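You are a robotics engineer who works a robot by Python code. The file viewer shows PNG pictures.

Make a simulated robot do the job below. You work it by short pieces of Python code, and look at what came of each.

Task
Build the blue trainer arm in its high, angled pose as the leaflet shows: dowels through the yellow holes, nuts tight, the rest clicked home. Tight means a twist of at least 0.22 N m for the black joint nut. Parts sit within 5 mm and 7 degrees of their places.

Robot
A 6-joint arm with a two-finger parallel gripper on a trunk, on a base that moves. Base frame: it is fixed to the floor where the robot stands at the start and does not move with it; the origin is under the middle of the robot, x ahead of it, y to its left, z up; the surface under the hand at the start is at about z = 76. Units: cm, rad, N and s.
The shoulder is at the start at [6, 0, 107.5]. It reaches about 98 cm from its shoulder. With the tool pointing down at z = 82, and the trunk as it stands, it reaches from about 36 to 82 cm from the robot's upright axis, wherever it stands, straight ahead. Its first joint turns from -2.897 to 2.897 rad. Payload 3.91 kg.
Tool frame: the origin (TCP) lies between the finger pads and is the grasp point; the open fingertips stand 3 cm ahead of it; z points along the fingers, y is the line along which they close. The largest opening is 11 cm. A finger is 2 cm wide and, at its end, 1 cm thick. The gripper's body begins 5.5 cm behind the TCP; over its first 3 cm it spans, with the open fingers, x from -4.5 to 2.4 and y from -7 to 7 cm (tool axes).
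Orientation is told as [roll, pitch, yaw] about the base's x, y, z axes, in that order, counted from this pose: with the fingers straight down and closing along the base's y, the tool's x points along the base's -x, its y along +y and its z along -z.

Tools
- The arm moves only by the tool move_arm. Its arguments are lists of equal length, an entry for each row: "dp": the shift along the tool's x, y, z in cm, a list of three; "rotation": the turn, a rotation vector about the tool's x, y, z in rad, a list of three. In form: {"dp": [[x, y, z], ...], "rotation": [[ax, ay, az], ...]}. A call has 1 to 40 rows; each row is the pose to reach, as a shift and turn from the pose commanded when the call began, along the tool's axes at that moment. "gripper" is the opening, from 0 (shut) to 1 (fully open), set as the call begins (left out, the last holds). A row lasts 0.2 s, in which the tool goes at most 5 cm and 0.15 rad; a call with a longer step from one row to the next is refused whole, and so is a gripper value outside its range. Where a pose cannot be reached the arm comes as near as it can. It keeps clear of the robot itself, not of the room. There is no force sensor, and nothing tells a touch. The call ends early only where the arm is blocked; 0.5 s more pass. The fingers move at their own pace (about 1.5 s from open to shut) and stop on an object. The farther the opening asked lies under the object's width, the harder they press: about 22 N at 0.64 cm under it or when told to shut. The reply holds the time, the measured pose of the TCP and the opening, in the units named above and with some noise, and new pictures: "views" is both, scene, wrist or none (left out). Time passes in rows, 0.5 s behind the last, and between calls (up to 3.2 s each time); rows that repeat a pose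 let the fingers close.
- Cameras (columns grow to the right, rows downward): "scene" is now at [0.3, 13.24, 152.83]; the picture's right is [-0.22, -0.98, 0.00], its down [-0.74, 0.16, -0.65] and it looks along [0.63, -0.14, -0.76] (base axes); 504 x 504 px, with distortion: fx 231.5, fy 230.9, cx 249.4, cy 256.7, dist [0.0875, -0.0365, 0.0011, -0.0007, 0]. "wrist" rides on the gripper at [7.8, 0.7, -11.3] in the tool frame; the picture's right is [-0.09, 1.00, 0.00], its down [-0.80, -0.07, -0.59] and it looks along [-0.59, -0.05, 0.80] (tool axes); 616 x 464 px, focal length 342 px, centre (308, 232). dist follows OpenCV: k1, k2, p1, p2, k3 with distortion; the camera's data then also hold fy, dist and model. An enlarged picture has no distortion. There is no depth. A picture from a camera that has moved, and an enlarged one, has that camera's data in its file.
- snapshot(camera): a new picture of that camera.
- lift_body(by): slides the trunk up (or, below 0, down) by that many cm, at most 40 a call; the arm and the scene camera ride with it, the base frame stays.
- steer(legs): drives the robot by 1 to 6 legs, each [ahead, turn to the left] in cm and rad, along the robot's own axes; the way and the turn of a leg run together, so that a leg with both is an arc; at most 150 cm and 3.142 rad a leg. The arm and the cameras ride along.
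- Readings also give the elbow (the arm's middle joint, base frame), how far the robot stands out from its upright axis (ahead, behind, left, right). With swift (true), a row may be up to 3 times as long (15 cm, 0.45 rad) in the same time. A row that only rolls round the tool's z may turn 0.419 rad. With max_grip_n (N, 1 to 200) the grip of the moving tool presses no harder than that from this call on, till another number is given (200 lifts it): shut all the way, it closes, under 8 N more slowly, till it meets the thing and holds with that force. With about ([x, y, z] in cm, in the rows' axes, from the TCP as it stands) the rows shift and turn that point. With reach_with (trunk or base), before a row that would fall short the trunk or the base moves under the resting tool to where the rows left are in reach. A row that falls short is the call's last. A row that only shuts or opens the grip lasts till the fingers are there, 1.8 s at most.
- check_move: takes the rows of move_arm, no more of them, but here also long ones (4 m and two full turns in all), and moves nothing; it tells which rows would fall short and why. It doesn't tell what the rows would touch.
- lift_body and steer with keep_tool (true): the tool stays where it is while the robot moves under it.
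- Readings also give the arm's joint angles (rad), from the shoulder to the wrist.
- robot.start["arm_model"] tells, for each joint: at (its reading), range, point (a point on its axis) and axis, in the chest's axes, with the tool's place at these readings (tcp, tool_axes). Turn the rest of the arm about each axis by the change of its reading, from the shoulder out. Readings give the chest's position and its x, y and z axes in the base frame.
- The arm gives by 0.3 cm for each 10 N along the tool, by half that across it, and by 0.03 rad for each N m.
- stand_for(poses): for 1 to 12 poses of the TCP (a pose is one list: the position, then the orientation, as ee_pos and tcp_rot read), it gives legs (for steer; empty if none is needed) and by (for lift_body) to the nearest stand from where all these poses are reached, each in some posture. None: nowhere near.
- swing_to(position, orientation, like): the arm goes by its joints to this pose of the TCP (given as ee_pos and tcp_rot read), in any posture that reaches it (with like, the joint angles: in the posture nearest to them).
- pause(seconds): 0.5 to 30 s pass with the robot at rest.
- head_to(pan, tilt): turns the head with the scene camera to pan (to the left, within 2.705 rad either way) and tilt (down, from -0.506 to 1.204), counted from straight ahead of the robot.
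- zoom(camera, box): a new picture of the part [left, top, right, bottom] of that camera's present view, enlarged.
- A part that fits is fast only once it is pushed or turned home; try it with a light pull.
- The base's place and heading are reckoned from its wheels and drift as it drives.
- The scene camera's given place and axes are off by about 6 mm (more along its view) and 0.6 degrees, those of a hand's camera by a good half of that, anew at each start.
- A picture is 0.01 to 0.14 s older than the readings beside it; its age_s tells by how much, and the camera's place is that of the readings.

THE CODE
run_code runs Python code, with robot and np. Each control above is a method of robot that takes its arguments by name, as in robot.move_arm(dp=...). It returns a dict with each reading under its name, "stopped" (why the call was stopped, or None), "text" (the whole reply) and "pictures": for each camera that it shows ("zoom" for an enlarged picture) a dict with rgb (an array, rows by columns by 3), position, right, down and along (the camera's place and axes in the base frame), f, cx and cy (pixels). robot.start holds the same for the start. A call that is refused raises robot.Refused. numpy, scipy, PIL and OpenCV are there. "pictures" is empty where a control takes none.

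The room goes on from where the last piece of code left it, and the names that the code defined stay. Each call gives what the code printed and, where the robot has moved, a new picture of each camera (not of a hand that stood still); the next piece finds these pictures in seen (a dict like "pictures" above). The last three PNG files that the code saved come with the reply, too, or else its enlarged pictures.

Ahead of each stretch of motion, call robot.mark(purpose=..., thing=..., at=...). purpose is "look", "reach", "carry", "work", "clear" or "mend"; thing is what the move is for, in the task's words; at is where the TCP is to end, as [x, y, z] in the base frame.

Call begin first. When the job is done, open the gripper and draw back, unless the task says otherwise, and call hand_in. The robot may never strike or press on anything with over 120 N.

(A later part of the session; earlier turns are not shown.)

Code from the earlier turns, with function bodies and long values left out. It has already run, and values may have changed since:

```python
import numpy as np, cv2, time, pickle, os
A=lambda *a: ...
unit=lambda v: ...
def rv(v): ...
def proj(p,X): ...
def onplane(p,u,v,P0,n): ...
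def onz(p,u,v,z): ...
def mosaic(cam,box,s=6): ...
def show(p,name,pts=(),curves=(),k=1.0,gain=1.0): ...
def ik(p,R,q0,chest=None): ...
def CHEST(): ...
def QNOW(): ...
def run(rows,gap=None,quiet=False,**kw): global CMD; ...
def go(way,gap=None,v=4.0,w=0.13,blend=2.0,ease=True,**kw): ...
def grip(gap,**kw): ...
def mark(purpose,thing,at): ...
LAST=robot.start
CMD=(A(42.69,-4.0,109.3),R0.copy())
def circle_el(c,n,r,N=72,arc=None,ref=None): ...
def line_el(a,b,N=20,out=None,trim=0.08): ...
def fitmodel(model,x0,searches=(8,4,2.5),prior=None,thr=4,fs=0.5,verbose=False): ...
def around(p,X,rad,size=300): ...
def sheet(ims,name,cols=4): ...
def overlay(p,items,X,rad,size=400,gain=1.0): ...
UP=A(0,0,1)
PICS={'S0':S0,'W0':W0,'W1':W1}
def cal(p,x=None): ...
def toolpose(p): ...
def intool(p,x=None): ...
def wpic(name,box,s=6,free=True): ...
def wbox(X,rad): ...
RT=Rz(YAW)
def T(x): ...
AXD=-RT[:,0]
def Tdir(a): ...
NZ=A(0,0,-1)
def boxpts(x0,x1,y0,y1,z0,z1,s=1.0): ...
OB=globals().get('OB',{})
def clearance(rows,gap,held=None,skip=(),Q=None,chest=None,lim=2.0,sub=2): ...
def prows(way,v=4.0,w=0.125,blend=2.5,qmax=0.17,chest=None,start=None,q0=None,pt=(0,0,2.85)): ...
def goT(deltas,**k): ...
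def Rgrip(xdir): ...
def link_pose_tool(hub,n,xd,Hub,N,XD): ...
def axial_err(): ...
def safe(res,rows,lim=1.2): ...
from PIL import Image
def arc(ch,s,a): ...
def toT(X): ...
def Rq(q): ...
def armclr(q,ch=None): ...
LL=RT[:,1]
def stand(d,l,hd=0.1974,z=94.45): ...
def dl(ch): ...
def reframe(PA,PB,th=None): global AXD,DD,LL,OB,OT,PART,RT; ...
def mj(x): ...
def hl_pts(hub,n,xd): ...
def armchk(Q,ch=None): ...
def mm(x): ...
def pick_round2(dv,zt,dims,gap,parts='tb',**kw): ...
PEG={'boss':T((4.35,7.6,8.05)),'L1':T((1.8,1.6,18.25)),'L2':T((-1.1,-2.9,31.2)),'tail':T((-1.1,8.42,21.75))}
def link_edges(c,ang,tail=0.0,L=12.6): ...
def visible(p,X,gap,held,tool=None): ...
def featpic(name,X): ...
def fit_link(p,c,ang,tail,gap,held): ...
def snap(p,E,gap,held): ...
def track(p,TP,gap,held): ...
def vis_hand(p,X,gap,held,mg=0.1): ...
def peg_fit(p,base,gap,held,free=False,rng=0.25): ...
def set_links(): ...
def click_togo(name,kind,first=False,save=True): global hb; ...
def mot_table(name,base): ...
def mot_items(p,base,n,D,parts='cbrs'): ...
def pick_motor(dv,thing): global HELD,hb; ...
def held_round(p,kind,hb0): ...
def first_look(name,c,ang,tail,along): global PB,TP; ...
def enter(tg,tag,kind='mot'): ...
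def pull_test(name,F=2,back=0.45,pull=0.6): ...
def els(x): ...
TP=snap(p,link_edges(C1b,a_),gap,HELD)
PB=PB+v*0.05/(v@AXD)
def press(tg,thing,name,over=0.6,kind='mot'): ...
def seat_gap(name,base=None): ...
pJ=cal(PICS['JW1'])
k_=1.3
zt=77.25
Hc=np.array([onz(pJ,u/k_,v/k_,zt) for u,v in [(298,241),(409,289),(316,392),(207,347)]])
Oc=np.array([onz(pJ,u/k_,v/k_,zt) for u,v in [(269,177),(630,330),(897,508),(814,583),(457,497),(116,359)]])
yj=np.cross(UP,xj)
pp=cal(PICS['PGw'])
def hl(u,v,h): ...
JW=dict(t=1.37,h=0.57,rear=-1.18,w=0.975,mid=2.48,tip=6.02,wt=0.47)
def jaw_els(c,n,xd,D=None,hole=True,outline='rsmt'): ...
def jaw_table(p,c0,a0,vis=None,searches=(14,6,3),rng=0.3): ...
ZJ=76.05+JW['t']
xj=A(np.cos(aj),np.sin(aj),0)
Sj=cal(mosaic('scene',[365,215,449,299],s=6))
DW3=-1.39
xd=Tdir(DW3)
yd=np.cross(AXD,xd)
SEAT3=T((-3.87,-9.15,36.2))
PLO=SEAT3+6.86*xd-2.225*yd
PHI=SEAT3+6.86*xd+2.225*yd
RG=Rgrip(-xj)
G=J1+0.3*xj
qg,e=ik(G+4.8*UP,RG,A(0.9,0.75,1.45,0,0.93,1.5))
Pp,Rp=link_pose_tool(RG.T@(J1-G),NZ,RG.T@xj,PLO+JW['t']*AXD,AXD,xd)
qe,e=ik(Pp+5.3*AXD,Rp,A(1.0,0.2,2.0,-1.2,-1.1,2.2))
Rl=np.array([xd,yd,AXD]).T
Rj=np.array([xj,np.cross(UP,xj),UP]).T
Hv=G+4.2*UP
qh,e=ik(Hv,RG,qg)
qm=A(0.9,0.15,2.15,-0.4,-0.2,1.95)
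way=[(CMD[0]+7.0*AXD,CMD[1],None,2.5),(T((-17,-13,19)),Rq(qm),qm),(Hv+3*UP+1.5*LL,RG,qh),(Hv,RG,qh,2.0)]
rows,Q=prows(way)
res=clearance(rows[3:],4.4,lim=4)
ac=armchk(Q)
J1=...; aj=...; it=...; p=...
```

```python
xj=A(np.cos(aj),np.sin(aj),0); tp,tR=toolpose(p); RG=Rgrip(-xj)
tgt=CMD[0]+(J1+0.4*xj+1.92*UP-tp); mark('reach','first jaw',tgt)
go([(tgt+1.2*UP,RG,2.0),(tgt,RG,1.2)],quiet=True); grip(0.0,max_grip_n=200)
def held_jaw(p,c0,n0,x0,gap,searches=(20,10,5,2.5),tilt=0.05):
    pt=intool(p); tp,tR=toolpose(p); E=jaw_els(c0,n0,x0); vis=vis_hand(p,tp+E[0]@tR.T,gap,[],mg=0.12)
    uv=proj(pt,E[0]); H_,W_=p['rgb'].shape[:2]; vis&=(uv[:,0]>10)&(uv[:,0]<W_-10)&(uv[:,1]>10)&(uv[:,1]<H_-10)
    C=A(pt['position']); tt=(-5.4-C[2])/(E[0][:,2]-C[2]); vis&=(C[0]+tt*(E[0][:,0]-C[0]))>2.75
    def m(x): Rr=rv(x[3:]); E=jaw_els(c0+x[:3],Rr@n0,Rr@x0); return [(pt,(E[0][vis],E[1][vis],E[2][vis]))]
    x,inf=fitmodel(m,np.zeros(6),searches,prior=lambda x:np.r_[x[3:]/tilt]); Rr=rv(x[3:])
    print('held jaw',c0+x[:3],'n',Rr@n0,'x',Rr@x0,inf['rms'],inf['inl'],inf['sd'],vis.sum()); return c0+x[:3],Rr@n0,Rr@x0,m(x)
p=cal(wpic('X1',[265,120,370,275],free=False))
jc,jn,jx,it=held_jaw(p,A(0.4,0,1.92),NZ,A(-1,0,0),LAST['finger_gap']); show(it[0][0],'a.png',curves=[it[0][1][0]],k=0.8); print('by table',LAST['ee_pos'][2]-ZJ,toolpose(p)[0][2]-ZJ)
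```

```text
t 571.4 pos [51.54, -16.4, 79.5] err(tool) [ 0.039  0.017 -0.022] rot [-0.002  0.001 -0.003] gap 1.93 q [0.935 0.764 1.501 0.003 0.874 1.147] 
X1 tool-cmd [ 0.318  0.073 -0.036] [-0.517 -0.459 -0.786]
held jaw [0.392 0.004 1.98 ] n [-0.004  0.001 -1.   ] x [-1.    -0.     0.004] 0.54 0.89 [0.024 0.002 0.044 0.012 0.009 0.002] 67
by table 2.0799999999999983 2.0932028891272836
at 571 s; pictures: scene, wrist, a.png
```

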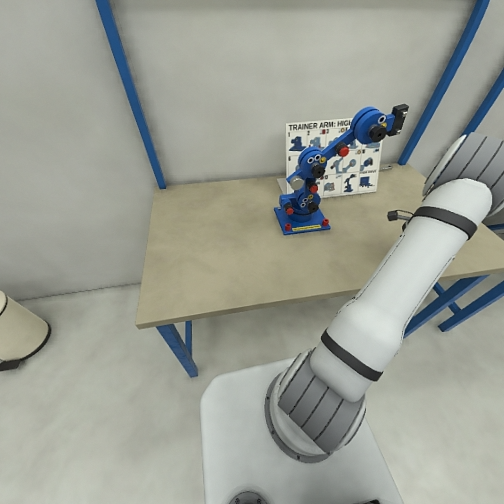

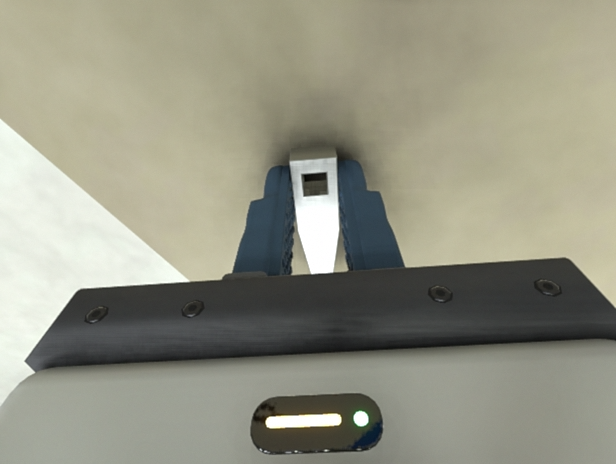

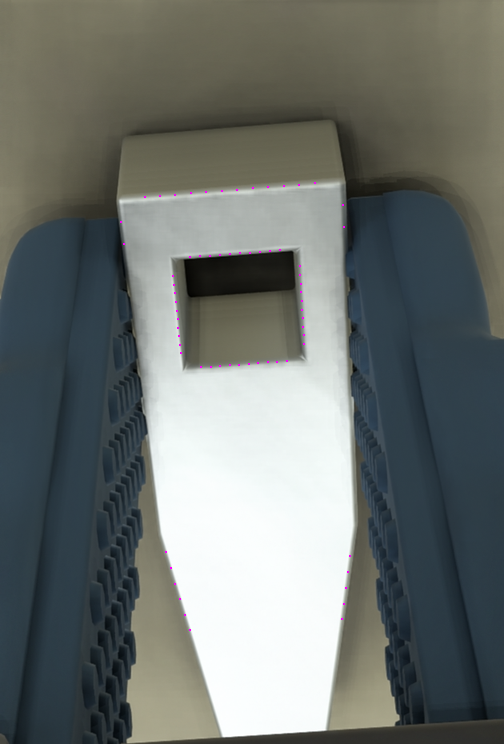

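```python
jc=A(0.36,0.003,2.03); jn=NZ.copy(); jx=A(-1,0,0); OB.pop('jaw1',None)
def jaw_box(jc,jn,jx): Rr=np.array([jx,np.cross(jn,jx),jn]).T; return [('b',jc+Rr@A(2.42,0,-0.685),Rr,A(3.6,0.975,0.685))]
def jaw_pts(jc,jn,jx): Rr=np.array([jx,np.cross(jn,jx),jn]).T; return jc+boxpts(-1.18,6.02,-0.98,0.98,-1.37,0,0.7)@Rr.T
HELD=jaw_box(jc,jn,jx)
PLACE,Rp=link_pose_tool(jc,jn,jx,PLO+JW['t']*AXD,AXD,xd); pre=PLACE+5.3*AXD; qe,e=ik(pre,Rp,A(1.0,0.2,2.0,-1.2,-1.1,2.2))
qm=A(1.05,0.3,1.95,-0.45,-0.15,1.6)
way=[(CMD[0]+3.5*UP,CMD[1],None,2.5),(T((-17,-22,19)),Rq(qm),qm),(pre+3.0*AXD-2.5*UP,Rp,qe),(pre,Rp,qe,2.0)]
rows,Q=prows(way); res=clearance(rows[2:],1.95,jaw_pts(jc,jn,jx),lim=4); ac=armchk(Q)
def hand_edges(c,ang,tail=0):
    xd=Tdir(ang); yd=np.cross(AXD,xd); E=[]; P=lambda x,y:c+x*xd+y*yd
    for a in (-45,0,45):
        E.append(circle_el(c+2.712*(np.cos(np.radians(a))*xd+np.sin(np.radians(a))*yd),AXD,0.948,N=36))
    E.append(circle_el(c,AXD,3.8,N=110,arc=(33,327),ref=xd))
    for s in (1,-1): E.append(line_el(P(3.5,s*1.73),P(5.3,s*1.73),N=8,out=s*yd)); E.append(line_el(P(5.45,s*3.35),P(8.25,s*3.35),N=14,out=s*yd,trim=0.1))
    E.append(line_el(P(8.28,-3.3),P(8.28,3.3),N=26,out=xd))
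    w=np.concatenate([np.full(len(e[0]),i<4) for i,e in enumerate(E)])
    return [np.vstack([e[k] for e in E]) for k in range(3)]+[w]
def sq_els(p,b,ang):
    xd=Tdir(ang); yd=np.cross(AXD,xd); E=[]; v=A(p['position'])-b
    for o,t in ((xd,yd),(-xd,yd),(yd,xd),(-yd,xd)):
        E.append(line_el(b+1.29*AXD+0.36*(o-t),b+1.29*AXD+0.36*(o+t),N=7,out=o,trim=0.15))
        if (v-0.5*o)@o>0.5: E.append(line_el(b+0.5*(o-t),b+0.5*(o+t),N=8,out=o,trim=0.12))
        else: E.append(line_el(b+1.15*AXD+0.5*(o-t),b+1.15*AXD+0.5*(o+t),N=8,out=o,trim=0.12))
    return [np.vstack([e[k] for e in E]) for k in range(3)]
def hand_look(name,c,ang,side):
    global PB,TP,link_edges
    gap=LAST['finger_gap']; E=hand_edges(c,ang); p=featpic(name,E[0]); keep=link_edges; link_edges=hand_edges
    try: c,a_=fit_link(p,c,ang,0,gap,HELD)
    finally: link_edges=keep
    print(toT(c),a_); xd=Tdir(a_); yd=np.cross(AXD,xd); its=[]; out={}
    for s in (1,-1):
        b=c+6.86*xd+s*2.225*yd; v=vis_hand(p,sq_els(p,b,a_)[0],gap,HELD,0.12)
        if v.sum()<20: continue
        m=lambda x:[(p,tuple(e[v] for e in sq_els(p,b+x[0]*xd+x[1]*yd,a_)))]
        x,inf=fitmodel(m,[0,0],(5,3,2)); print('peg',s,x,inf['rms'],inf['inl'],v.sum()); its+=m(x); out[s]=b+x[0]*xd+x[1]*yd
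    TP=snap(p,hand_edges(c,a_),gap,HELD); show(p,'a.png',curves=[TP[0]]+[i[1][0] for i in its],k=0.9); return p,c,a_,out
if safe(res,rows,lim=1.8) and ac>3 and Q[:,2].max()<2.55:
    mark('carry','first jaw',PLACE); run(rows)
    p,C3,a3,pegs=hand_look('Y1',SEAT3,DW3,-1)
```

```text
rows 25 q end [ 1.032  0.252  1.979 -1.194 -1.129  2.214] q4max 2.27 j6 -1.16..0.89 
clear: [(3.7, 'held', 'table', 0)]
arm (14.2, 'peglo', 2)
t 576.8 pos [56.56, -5.07, 112.55] err(tool) [ 0.126 -0.032  0.15 ] rot [ 0.002  0.001 -0.003] gap 1.93 q [ 1.03   0.253  1.977 -1.196 -1.127  2.213] 
Y1 tool-cmd [0.228 0.096 0.215] [-0.015  0.853 -1.853]
link [ 0.018  0.202  0.076 -0.001] 0.56 0.96 [0.016 0.004 0.003] 92
[-3.852 -8.948 36.276] -1.3914427115628996
peg 1 [-0.01  -0.009] 0.58 0.73 60
peg -1 [0.056 0.023] 0.5 0.81 41
at 577 s; pictures: scene, wrist, a.png
```

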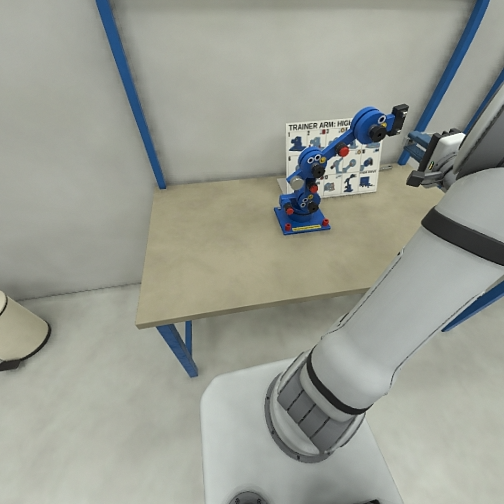

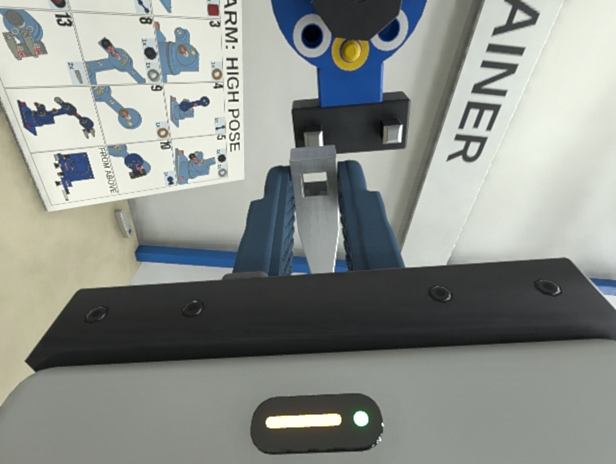

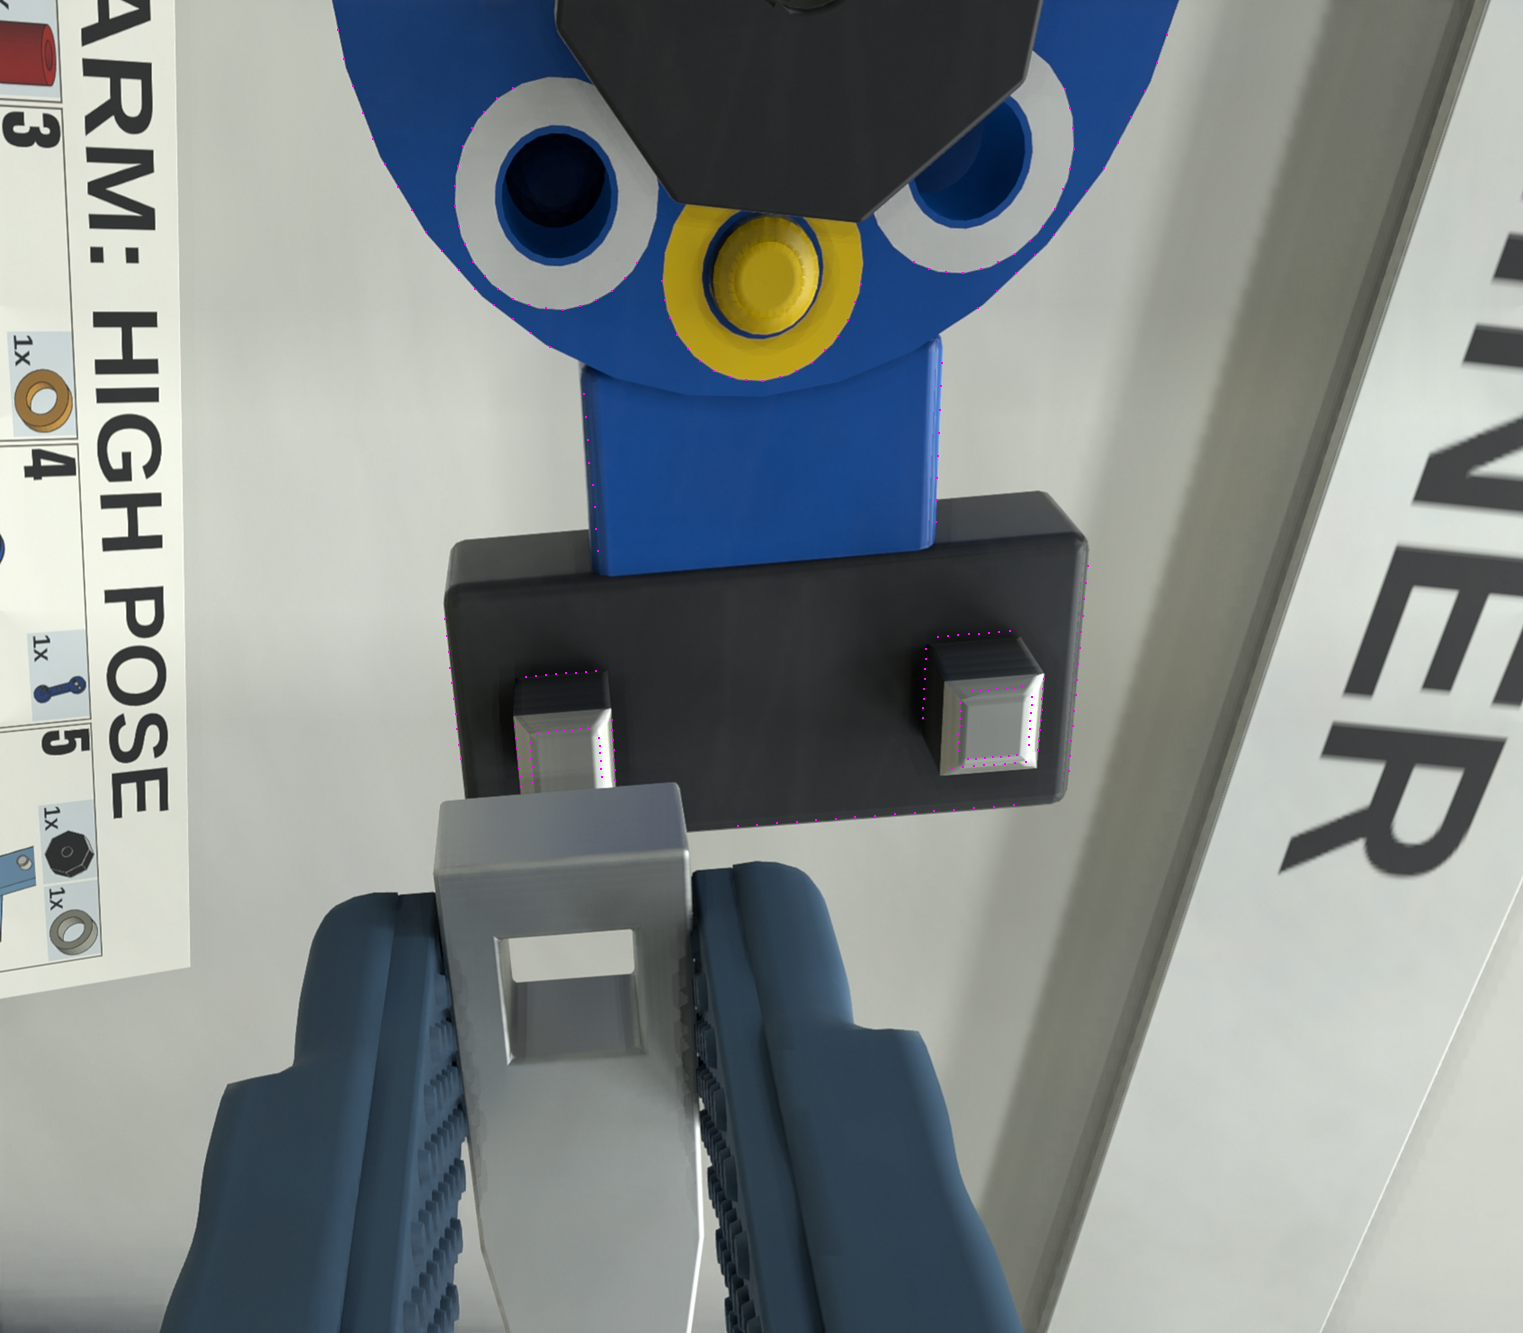

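```python
PB=pegs[-1].copy(); DW3=a3; SEAT3=C3.copy(); xd=Tdir(DW3); yd=np.cross(AXD,xd); JREF=None
def jaw_togo(name,first=False):
    global JREF
    p=featpic(name,TP[0]); gap=LAST['finger_gap']; o,it=(np.zeros(3),[]) if first else track(p,TP,gap,HELD)
    c,n,x_,hi=held_jaw(p,jc,jn,jx,gap,searches=(12,6,3),tilt=0.02); tp,tR=toolpose(p)
    if JREF is None: JREF=c-jc
    c=c-JREF; tg=RT.T@(PB+o-(tp+tR@(c-JW['t']*n))); xw=tR@x_
    print('to go',tg,'n',RT.T@tR@n,'roll err %.4f'%np.arctan2(np.cross(xw,xd)@AXD,xw@xd))
    show(p,'z1.png',curves=[i[1][0] for i in it]+[tp+i[1][0]@tR.T for i in hi],k=800/max(p['rgb'].shape[:2])); return tg
tg=jaw_togo('Y1',first=True); print(JREF)
D=tg[0]-1.7
goT([(f*D,min(1,f/0.7)*tg[1],min(1,f/0.7)*tg[2]) for f in (0.1,0.35,0.65,0.88,1.0)],quiet=True)
tg=jaw_togo('Y2')
```

```text
held jaw [ 0.131 -0.033  2.405] n [ 0.067 -0.004 -0.998] x [-0.998  0.003 -0.067] 0.42 0.75 [0.033 0.004 0.061 0.01  0.012 0.002] 61
to go [ 5.106 -0.002  0.024] n [-0.998  0.064 -0.016] roll err -0.0062
[-0.229 -0.036  0.375]
Y2 tool-cmd [-0.013 -0.042  0.244] [ 0.983 -1.297 -1.573]
track [-0.129 -0.232 -0.124] 0.43 0.8 [0.006 0.002 0.001] 126
held jaw [ 0.201 -0.024  2.275] n [ 0.043 -0.006 -0.999] x [-0.999  0.001 -0.043] 0.43 0.75 [0.033 0.004 0.06  0.01  0.011 0.001] 61
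to go [ 1.67  -0.066 -0.022] n [-0.999  0.042 -0.013] roll err -0.0041
at 578 s; pictures: scene, wrist, z1.png
```

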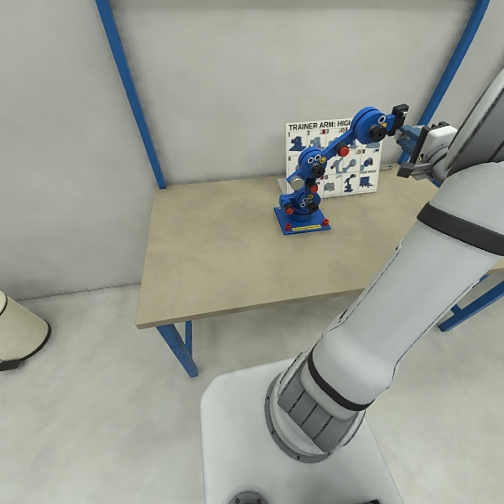

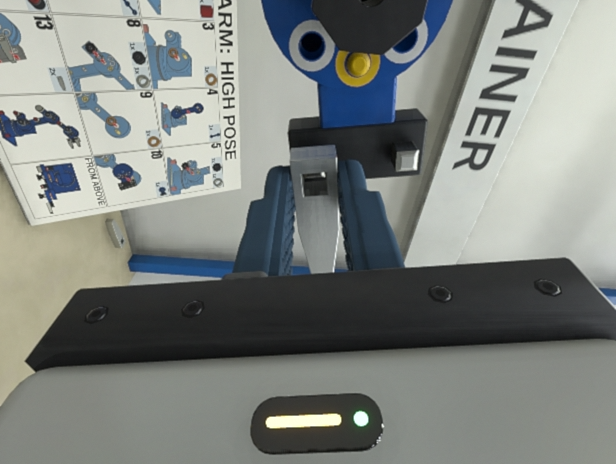

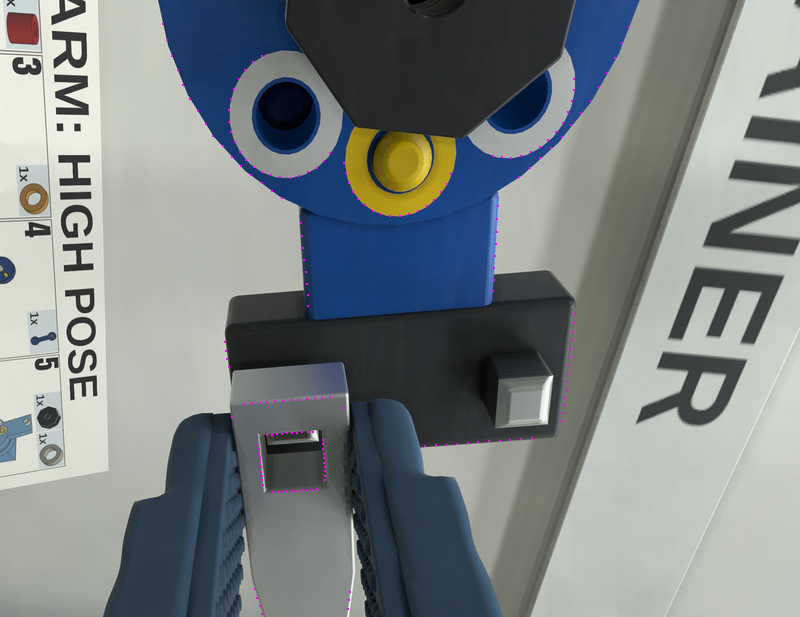

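```python
ims=[]
for n in ('X1','Y1','Y2'):
    pt=intool(cal(PICS[n])); E=jaw_els(jc,jn,jx); Eb=jaw_els(jc-JW['t']*jn,jn,jx,hole=False,outline='r')
    ims.append(show(around(pt,jc+A(-0.6,0,0),2.3,520),None,curves=[E[0],Eb[0]],gain=1.2))
sheet(ims,'a.png',cols=3)
```

```text
at 578 s; pictures: a.png
```

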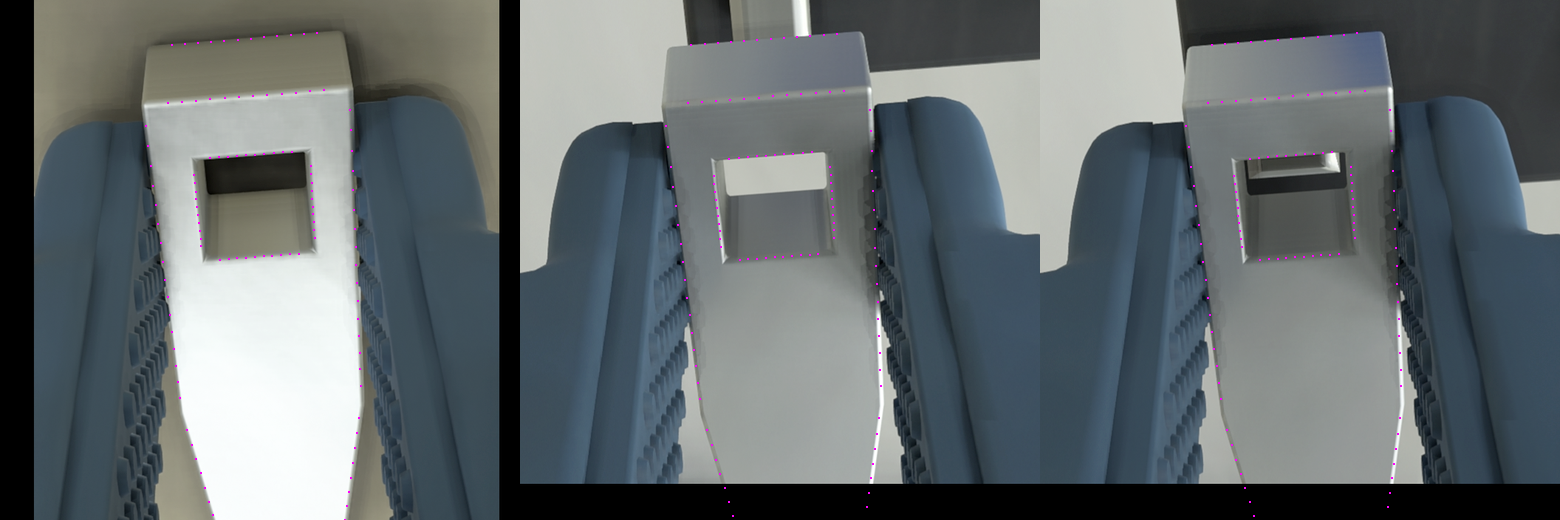

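```python
def jaw_togo(name,first=False):
    p=featpic(name,TP[0]); gap=LAST['finger_gap']; o,it=(np.zeros(3),[]) if first else track(p,TP,gap,HELD); tp,tR=toolpose(p)
    tg=RT.T@(PB+o-(tp+tR@(jc-JW['t']*jn))); xw=tR@jx
    print('to go',tg,'n',RT.T@tR@jn,'roll err %.4f'%np.arctan2(np.cross(xw,xd)@AXD,xw@xd))
    E=jaw_els(tp+tR@jc,tR@jn,tR@jx); Eb=jaw_els(tp+tR@(jc-JW['t']*jn),tR@jn,tR@jx,hole=False,outline='r')
    show(p,'z1.png',curves=[i[1][0] for i in it]+[E[0],Eb[0]],k=900/max(p['rgb'].shape[:2])); return tg
tg=jaw_togo('Y2')
D=tg[0]-0.7
goT([(0.08,0.9*tg[1],0.9*tg[2])]+[(f*D,tg[1],tg[2]) for f in (0.35,0.72,1.0)],quiet=True); axial_err()
tg=jaw_togo('Y3')
```

```text
track [-0.129 -0.232 -0.124] 0.43 0.8 [0.006 0.002 0.001] 126
to go [ 1.538 -0.052 -0.007] n [-1.     0.001  0.001] roll err -0.0030
 short by -0.19 / -0.14
Y3 tool-cmd [ 0.171 -0.076  0.194] [ 1.245  1.834 -1.007]
track [-0.104 -0.007 -0.186] 0.35 0.83 [0.005 0.002 0.001] 113
to go [0.777 0.04  0.007] n [-1.    -0.002  0.002] roll err -0.0024
at 579 s; pictures: scene, wrist, z1.png
```

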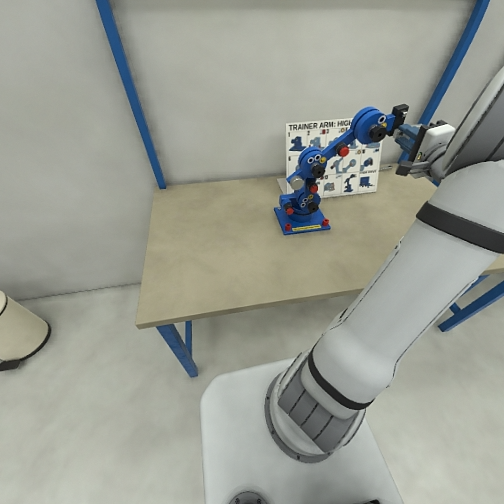

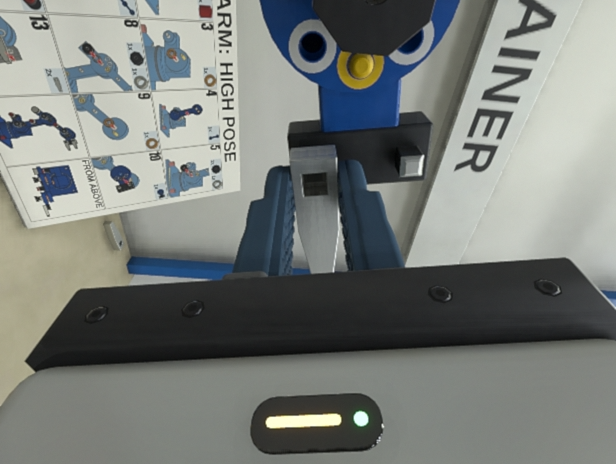

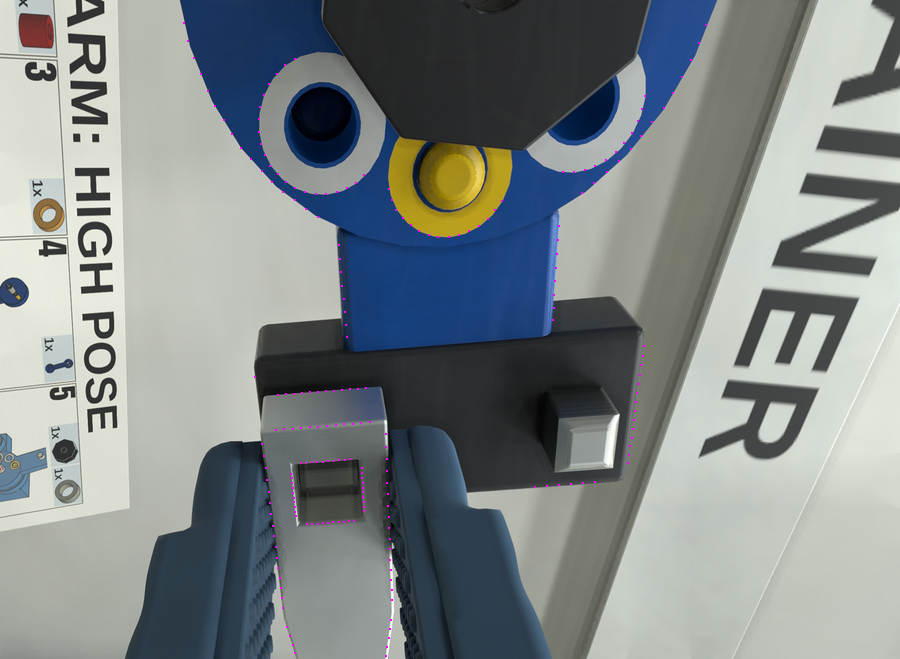

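```python
mark('work','first jaw',CMD[0]-tg[0]*AXD); D=tg[0]+0.65
goT([(f*D,0.02,0) for f in (0.17,0.42,0.68,0.88,1.0)],quiet=True); axial_err()
tg=jaw_togo('Y4')
```

```text
short by 0.37 / 0.51
Y4 tool-cmd [ 0.069 -0.018 -0.368] [ 0.921  2.151 -1.306]
track [ 0.241 -0.158 -0.125] 0.67 0.65 [0.015 0.006 0.004] 110
to go [ 0.257 -0.042 -0.008] n [-1.    -0.002  0.001] roll err -0.0027
at 581 s; pictures: scene, wrist, z1.png
```

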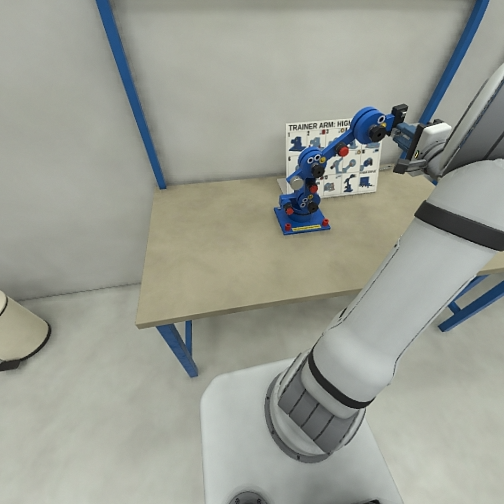

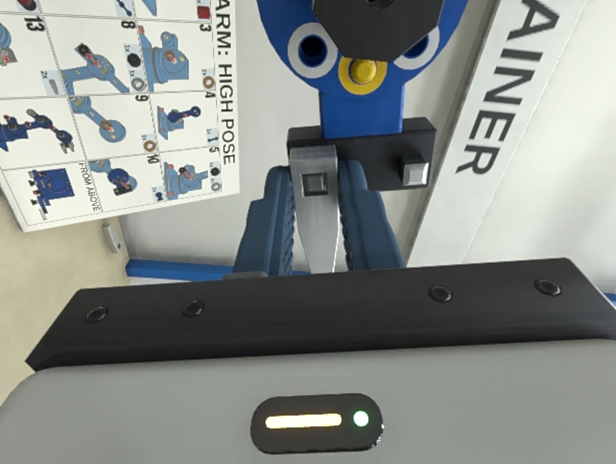

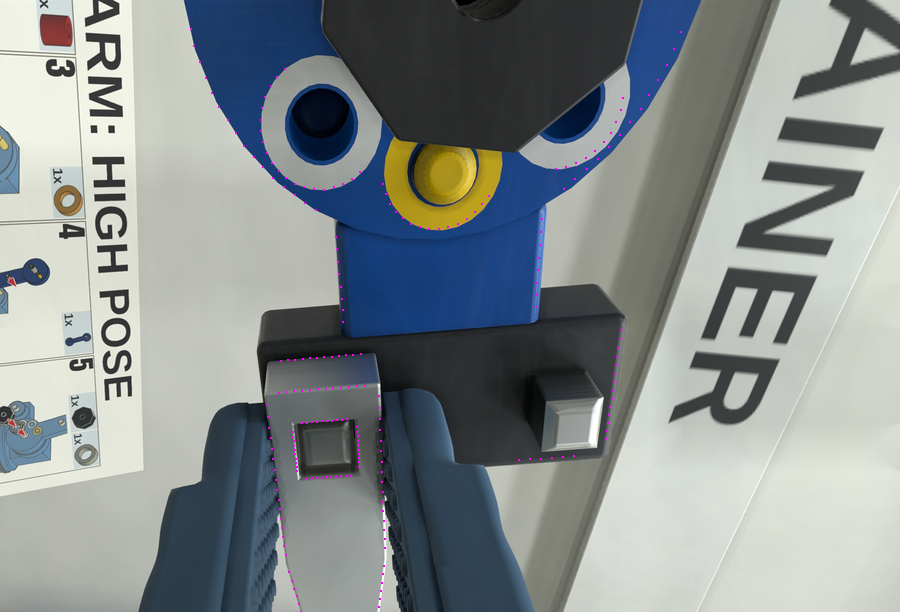

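```python
def track(p,TP,gap,held):
    vis=visible(p,TP[0],gap,held); E=[a[vis] for a in TP]
    m=lambda x:[(p,(E[0]+RT@x,E[1],E[2]))]
    best=None
    for dx in (-0.2,0.05):
        for dy,dz in ((0,0),(0.17,0),(-0.17,0),(0,0.17),(0,-0.17),(-0.15,-0.15),(0.15,0.15)):
            x,inf=fitmodel(m,[dx,dy,dz],(12,6,3),prior=lambda x:[x[0]/0.3])
            if best is None or inf['inl']>best[1]['inl']: best=(x,inf)
    x,inf=best; print('track',x,inf['rms'],inf['inl'],inf['sd'],vis.sum()); return RT@x,m(x)
tg=jaw_togo('Y4')
pt=intool(cal(PICS['Y4'])); show(around(pt,jc+A(0,0,0),1.6,600),'a.png',curves=[sq_els(pt,jc,0)[0]][:0],gain=1.6)
```

```text
track [ 0.021 -0.116 -0.114] 0.35 0.87 [0.005 0.002 0.001] 110
to go [ 0.037 -0.     0.003] n [-1.    -0.002  0.001] roll err -0.0027
at 581 s; pictures: z1.png, a.png
```

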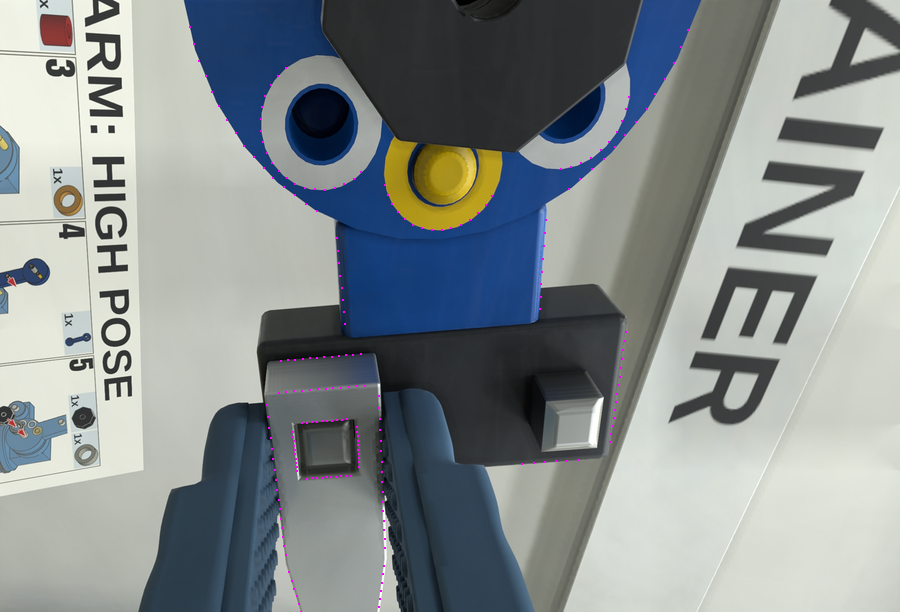

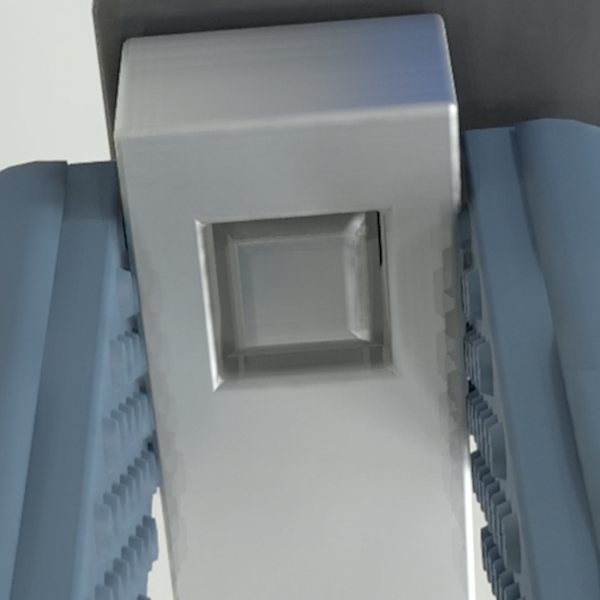

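```python
def jaw_gap(name,ylim=True):
    p=featpic(name,TP[0]); gap=LAST['finger_gap']; o,it=track(p,TP,gap,HELD); b=PB+o; best=None
    def m(x):
        E=jaw_els(b+(JW['t']+x[0])*AXD,AXD,xd,hole=True,outline='r'); Eb=jaw_els(b+x[0]*AXD,AXD,xd,hole=False,outline='r'); return [(p,tuple(E)),(p,tuple(Eb))]
    for g0 in (-0.1,0.1,0.3,0.5):
        x,inf=fitmodel(m,[g0],(6,3)); sc_=inf['inl']*np.mean(np.concatenate([e[1] for e in inf['E']]))
        if best is None or sc_>best[0]: best=(sc_,x,inf,m(x))
    tp,tR=toolpose(p); print(name,'gap',best[1],best[2]['rms'],best[2]['inl'],'seat in tool',tR.T@(b-tp)); return overlay(p,best[3],b+AXD,2.3,450,gain=1.4)
def soft_pull(F=2,back=0.42,pull=0.65):
    goT([(-0.5*back,0,0),(-back,0,0),(-back,0,0)],gap=0.0,max_grip_n=F,quiet=True)
    goT([(-0.3*pull,0,0),(-0.7*pull,0,0),(-pull,0,0)],quiet=True); axial_err(); print('gap',LAST['finger_gap'])
im0=jaw_gap('Y4'); soft_pull(); sheet([im0,jaw_gap('Y5')],'a.png')
```

```text
track [ 0.021 -0.116 -0.114] 0.35 0.87 [0.005 0.002 0.001] 110
Y4 gap [0.082] 0.82 0.31 seat in tool [0.359 0.006 3.437]
 short by -0.36 / -0.27
gap 1.98
Y5 tool-cmd [0.126 0.033 0.361] [ 1.875  2.779 -1.564]
track [-0.115 -0.009 -0.088] 0.54 0.89 [0.008 0.003 0.002] 109
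Y5 gap [0.07] 0.5 0.37 seat in tool [0.4   0.004 3.642]
at 582 s; pictures: scene, wrist, a.png
```

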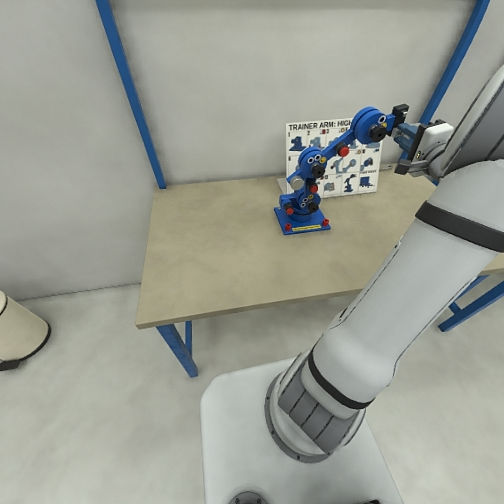

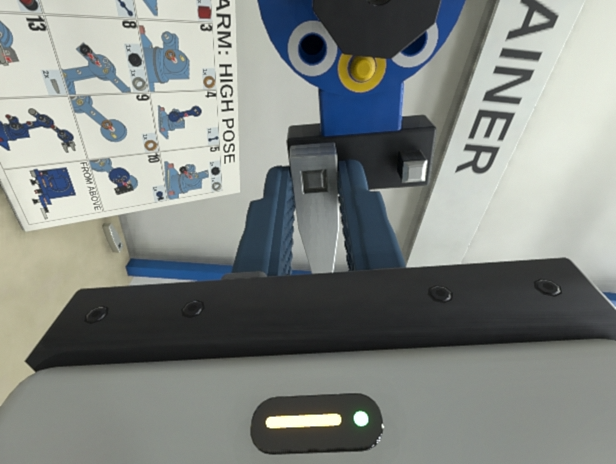

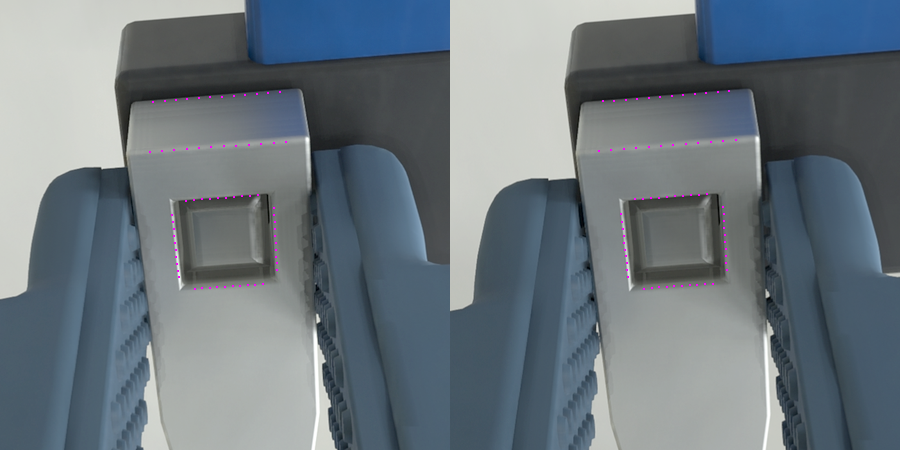

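```python
Rl=np.array([xd,yd,AXD]).T; PLO=PB.copy(); PHI=pegs[1].copy()+0.03*xd
OB['onjaw1']=[('b',PLO+Rl@A(2.42,0,0.685),Rl,A(3.6,0.975,0.685))]; OB.pop('peglo',None)
pj=cal(PICS['J2w']); h0=onz(pj,360,208,ZJ); t0=onz(pj,193,246,ZJ); a0=np.arctan2(*(t0-h0)[1::-1])
J2,aj2,it=jaw_table(pj,h0,a0,searches=(6,3,2),rng=0.2); show(pj,'a.png',curves=[it[0][1][0]],k=1.5)
u2=A(np.cos(aj2),np.sin(aj2),0); m2=np.cross(u2,UP); print(toT(J2),RT.T@u2,RT.T@m2)
def Rtilt(m,tau):
    z=m*np.sin(tau)-UP*np.cos(tau); x=m*np.cos(tau)+UP*np.sin(tau); return np.array([x,np.cross(z,x),z]).T
def grasp2(J,u,tau,low=0.2,off=0.0):
    """TCP for a grip on both ends; the fingers' lower corner is `low` above the table and `off` on the robot's side of the jaw's centre line"""
    m=np.cross(u,UP); R=Rtilt(m,tau); corner=A(J[0],J[1],76.05+low)+2.42*u-off*m; return corner-R@A(-1.0,0,2.97),R
for (d_,l_),tau in [((10,-29),0.62),((10,-29),0.52),((16.5,-25),0.5),((16.5,-29),0.4)]:
    ch=stand(d_,l_,hd=0.2018); G2,R2=grasp2(J2,u2,tau,off=0.3); q,e=ik(G2,R2,A(0.3,1.3,0.5,0,0.8,2.6),ch); qh,eh=ik(G2+4*UP,R2,q,ch)
    jc2=R2.T@(J2-G2); Pp,Rp=link_pose_tool(jc2,R2.T@UP,R2.T@u2,PHI+JW['t']*AXD,AXD,xd); qi,ei=ik(Pp+5.3*AXD,Rp,A(-0.3,-0.4,2.0,0,0.7,0),ch)
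    print(d_,l_,tau,'\n grasp',q,round(e,2),armclr(q,ch),'\n hover',qh,round(eh,2),'\n pre',qi,round(ei,2),armclr(qi,ch),jc2)
```

```text
jaw [111.057 -34.108  77.42 ] 1.9511064259503434 0.65 0.99
[ 35.148 -55.909   0.123] [-0.178  0.984  0.   ] [0.984 0.178 0.   ]
10 -29 0.62 
 grasp [0.351 1.458 0.196 0.365 0.968 2.484] 0.01 (10.2, 'leaflet') 
 hover [0.351 1.406 0.196 0.353 1.013 2.505] 0.16 
 pre [-0.567 -0.378  2.124 -0.858  0.766  0.919] 0.0 (22.7, 'stack3') [-0.076  2.42   2.192]
10 -29 0.52 
 grasp [0.338 1.446 0.196 0.287 1.029 2.54 ] 1.53 (9.3, 'leaflet') 
 hover [0.338 1.396 0.196 0.279 1.073 2.556] 1.72 
 pre [-0.58  -0.405  2.196 -1.031  0.695  1.08 ] 0.0 (22.9, 'stack3') [-0.158  2.42   2.104]
16.5 -25 0.5 
 grasp [0.415 1.198 0.697 0.363 0.855 2.363] 0.0 (9.1, 'leaflet') 
 hover [0.415 1.158 0.669 0.344 0.918 2.393] 0.0 
 pre [-0.596 -0.626  2.331 -0.981  0.745  1.002] 0.0 (22.8, 'stack3') [-0.176  2.42   2.087]
16.5 -29 0.4 
 grasp [0.35  1.205 0.657 0.245 0.944 2.503] 0.0 (8.8, 'leaflet') 
 hover [0.35  1.17  0.62  0.233 1.014 2.523] 0.0 
 pre [-0.788 -0.574  2.363 -1.236  0.838  1.318] 0.0 (23.0, 'stack3') [-0.268  2.42   2.009]
at 582 s; pictures: a.png
```

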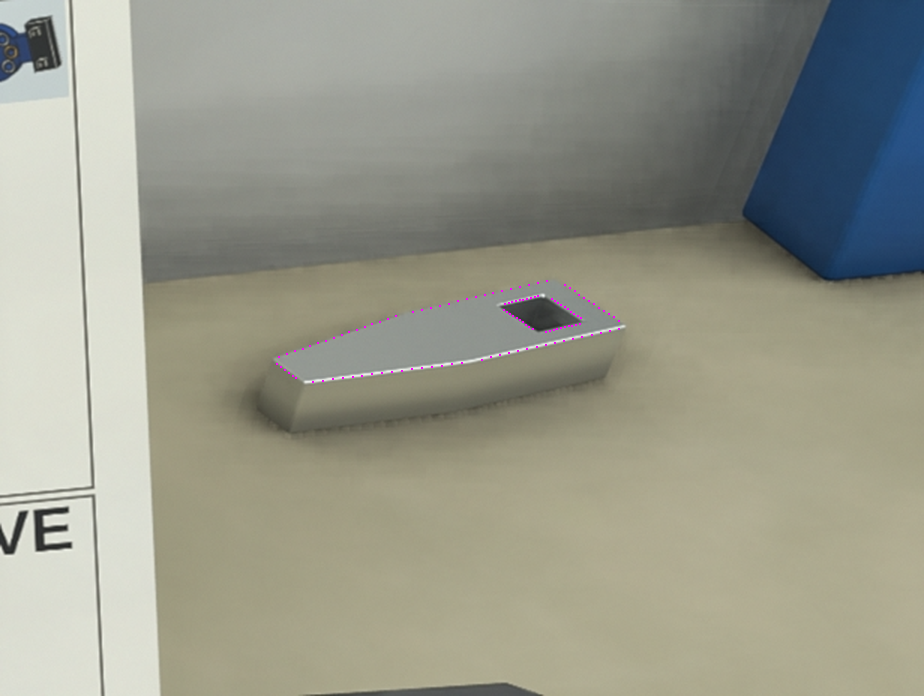

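```python
S16=PICS['S16']; print('wall foot',[toT(onz(S16,u,v,0)) for u,v in [(3,636),(118,620)]],'back edge',[toT(onz(S16,u,v,76.05)) for u,v in [(162,329),(400,308)]],toT(onz(pj,100,187,76.05)),toT(onz(pj,490,150,76.05)))
pw=cal(wpic('POST',[90,190,193,290],free=False)); show(pw,'a.png')
print('post',[toT(onz(pj,u,v,76.05)) for u,v in [(553,186),(497,145),(615,181)]])
tau=0.5; G2,R2=grasp2(J2,u2,tau,off=0.3)
TRV=T((-16,-19,24)); qt,e=ik(TRV,R2,A(1.0,0.0,2.2,0.7,0.6,1.6)); print(qt,e)
st=CMD; qm=0.5*(QNOW()+qt)
way=[(CMD[0]+5.0*AXD,CMD[1],None,2.5),(TRV,R2,qt)]
rows,Q=prows(way); res=clearance(rows[2:],4.0,lim=5); ac=armchk(Q); print(Q[::3])
```

```text
wall foot [array([ 42.859, 117.67 , -77.297]), array([ 42.841,  93.122, -77.297])] back edge [array([40.896, 61.219, -1.247]), array([40.438, 25.833, -1.247])] [ 39.697 -50.231  -1.247] [ 39.438 -63.102  -1.247]
POST tool-cmd [0.126 0.033 0.361] [ 1.875  2.779 -1.564]
post [array([ 37.07 , -63.612,  -1.247]), array([ 39.681, -63.487,  -1.247]), array([ 36.989, -65.533,  -1.247])]
[0.956 0.354 1.629 0.538 0.988 1.778] 2.2028999737461164e-14
rows 22 q end [0.956 0.354 1.629 0.538 0.988 1.778] q4max 2.16 j6 -1.09..0.99 
clear: [(2.8, 'cam', 'stack3', 13), (3.7, 'finger', 'onjaw1', 0), (3.8, 'finger', 'peghi', 0), (4.6, 'cam', 'peghi', 15), (4.6, 'finger', 'stack3', 0), (5.0, 'finger', 'hand', 0)]
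arm (12.2, 'stack3', 16)
[[ 0.961  0.302  1.902 -1.153 -1.067  2.218]
 [ 1.012  0.214  2.03  -1.123 -1.039  2.199]
 [ 0.903  0.103  2.15  -0.821 -0.671  2.122]
 [ 0.786  0.058  2.132 -0.482 -0.257  2.037]
 [ 0.746  0.086  2.011 -0.16   0.135  1.955]
 [ 0.792  0.165  1.851  0.131  0.491  1.881]
 [ 0.89   0.277  1.702  0.395  0.813  1.814]
 [ 0.956  0.354  1.629  0.538  0.988  1.778]]
at 582 s; pictures: a.png
```

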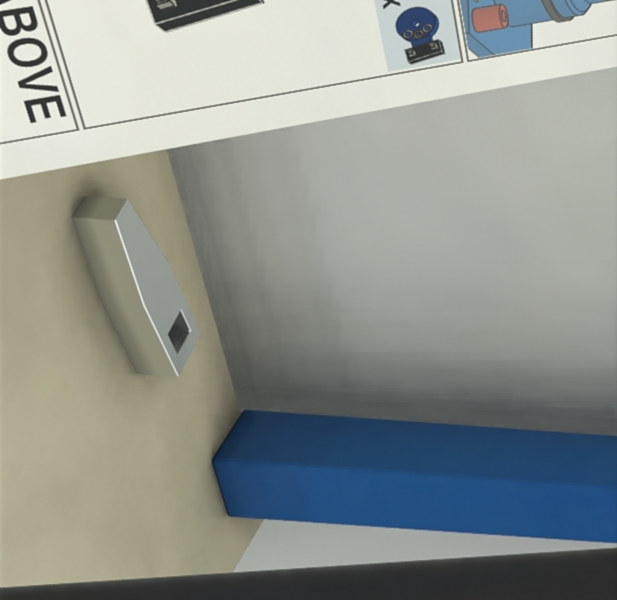

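```python
OB['wall']=[('b',T((46.3,-20,30)),RT.copy(),A(5,90,60))]; OB['post']=[('b',T((38.5,-65.2,30)),RT.copy(),A(1.7,1.9,32))]
TRV=T((-18,-20,25)); qt,e=ik(TRV,R2,qt)
way=[(CMD[0]+7.0*AXD,CMD[1],None,2.5),(TRV,R2,qt)]
rows,Q=prows(way); res=clearance(rows[2:],4.0,lim=5); ac=armchk(Q)
c=CHEST(); q=qt
for s,a in [(0,-1.46)]:
    for i in range(4):
        c=arc(c,s/4,a/4); q,e=ik(TRV,R2,q,c); print(np.round(dl(c),2),q,round(e,2),armclr(q,c))
if safe(res,rows,lim=2) and ac>3:
    mark('clear','first jaw',CMD[0]+7*AXD); grip(3.6,max_grip_n=200,quiet=True)
    mark('reach','second jaw',TRV); run(rows)
    Sa=cal(mosaic('scene',[235,95,440,260],s=6)); PICS['S21']=Sa; Image.fromarray(Sa['rgb']).save('a.png')
```

```text
rows 23 q end [0.998 0.338 1.625 0.536 1.025 1.751] q4max 2.19 j6 -1.12..1.02 
clear: [(4.2, 'finger', 'onjaw1', 0), (4.2, 'finger', 'peghi', 0), (4.7, 'cam', 'stack3', 14), (4.7, 'finger', 'stack3', 0)]
arm (14.1, 'stack3', 16)
[ 3.24 21.38 -0.33] [0.604 0.3   1.679 0.538 0.996 1.769] 0.0 (17.4, 'onjaw1')
[ 3.24 21.38 -0.69] [0.199 0.28  1.708 0.536 0.97  1.801] 0.0 (17.4, 'onjaw1')
[ 3.24 21.38 -1.06] [-0.209  0.28   1.708  0.53   0.95   1.843] 0.0 (17.4, 'onjaw1')
[ 3.24 21.38 -1.42] [-0.614  0.301  1.678  0.519  0.94   1.887] 0.0 (17.4, 'onjaw1')
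t 588.0 pos [51.73, -9.44, 102.27] err(tool) [-0.014 -0.155  0.023] rot [ 0.005  0.004 -0.003] gap 3.62 q [0.997 0.339 1.63  0.543 1.021 1.745]
at 588 s; pictures: scene, wrist, a.png
```

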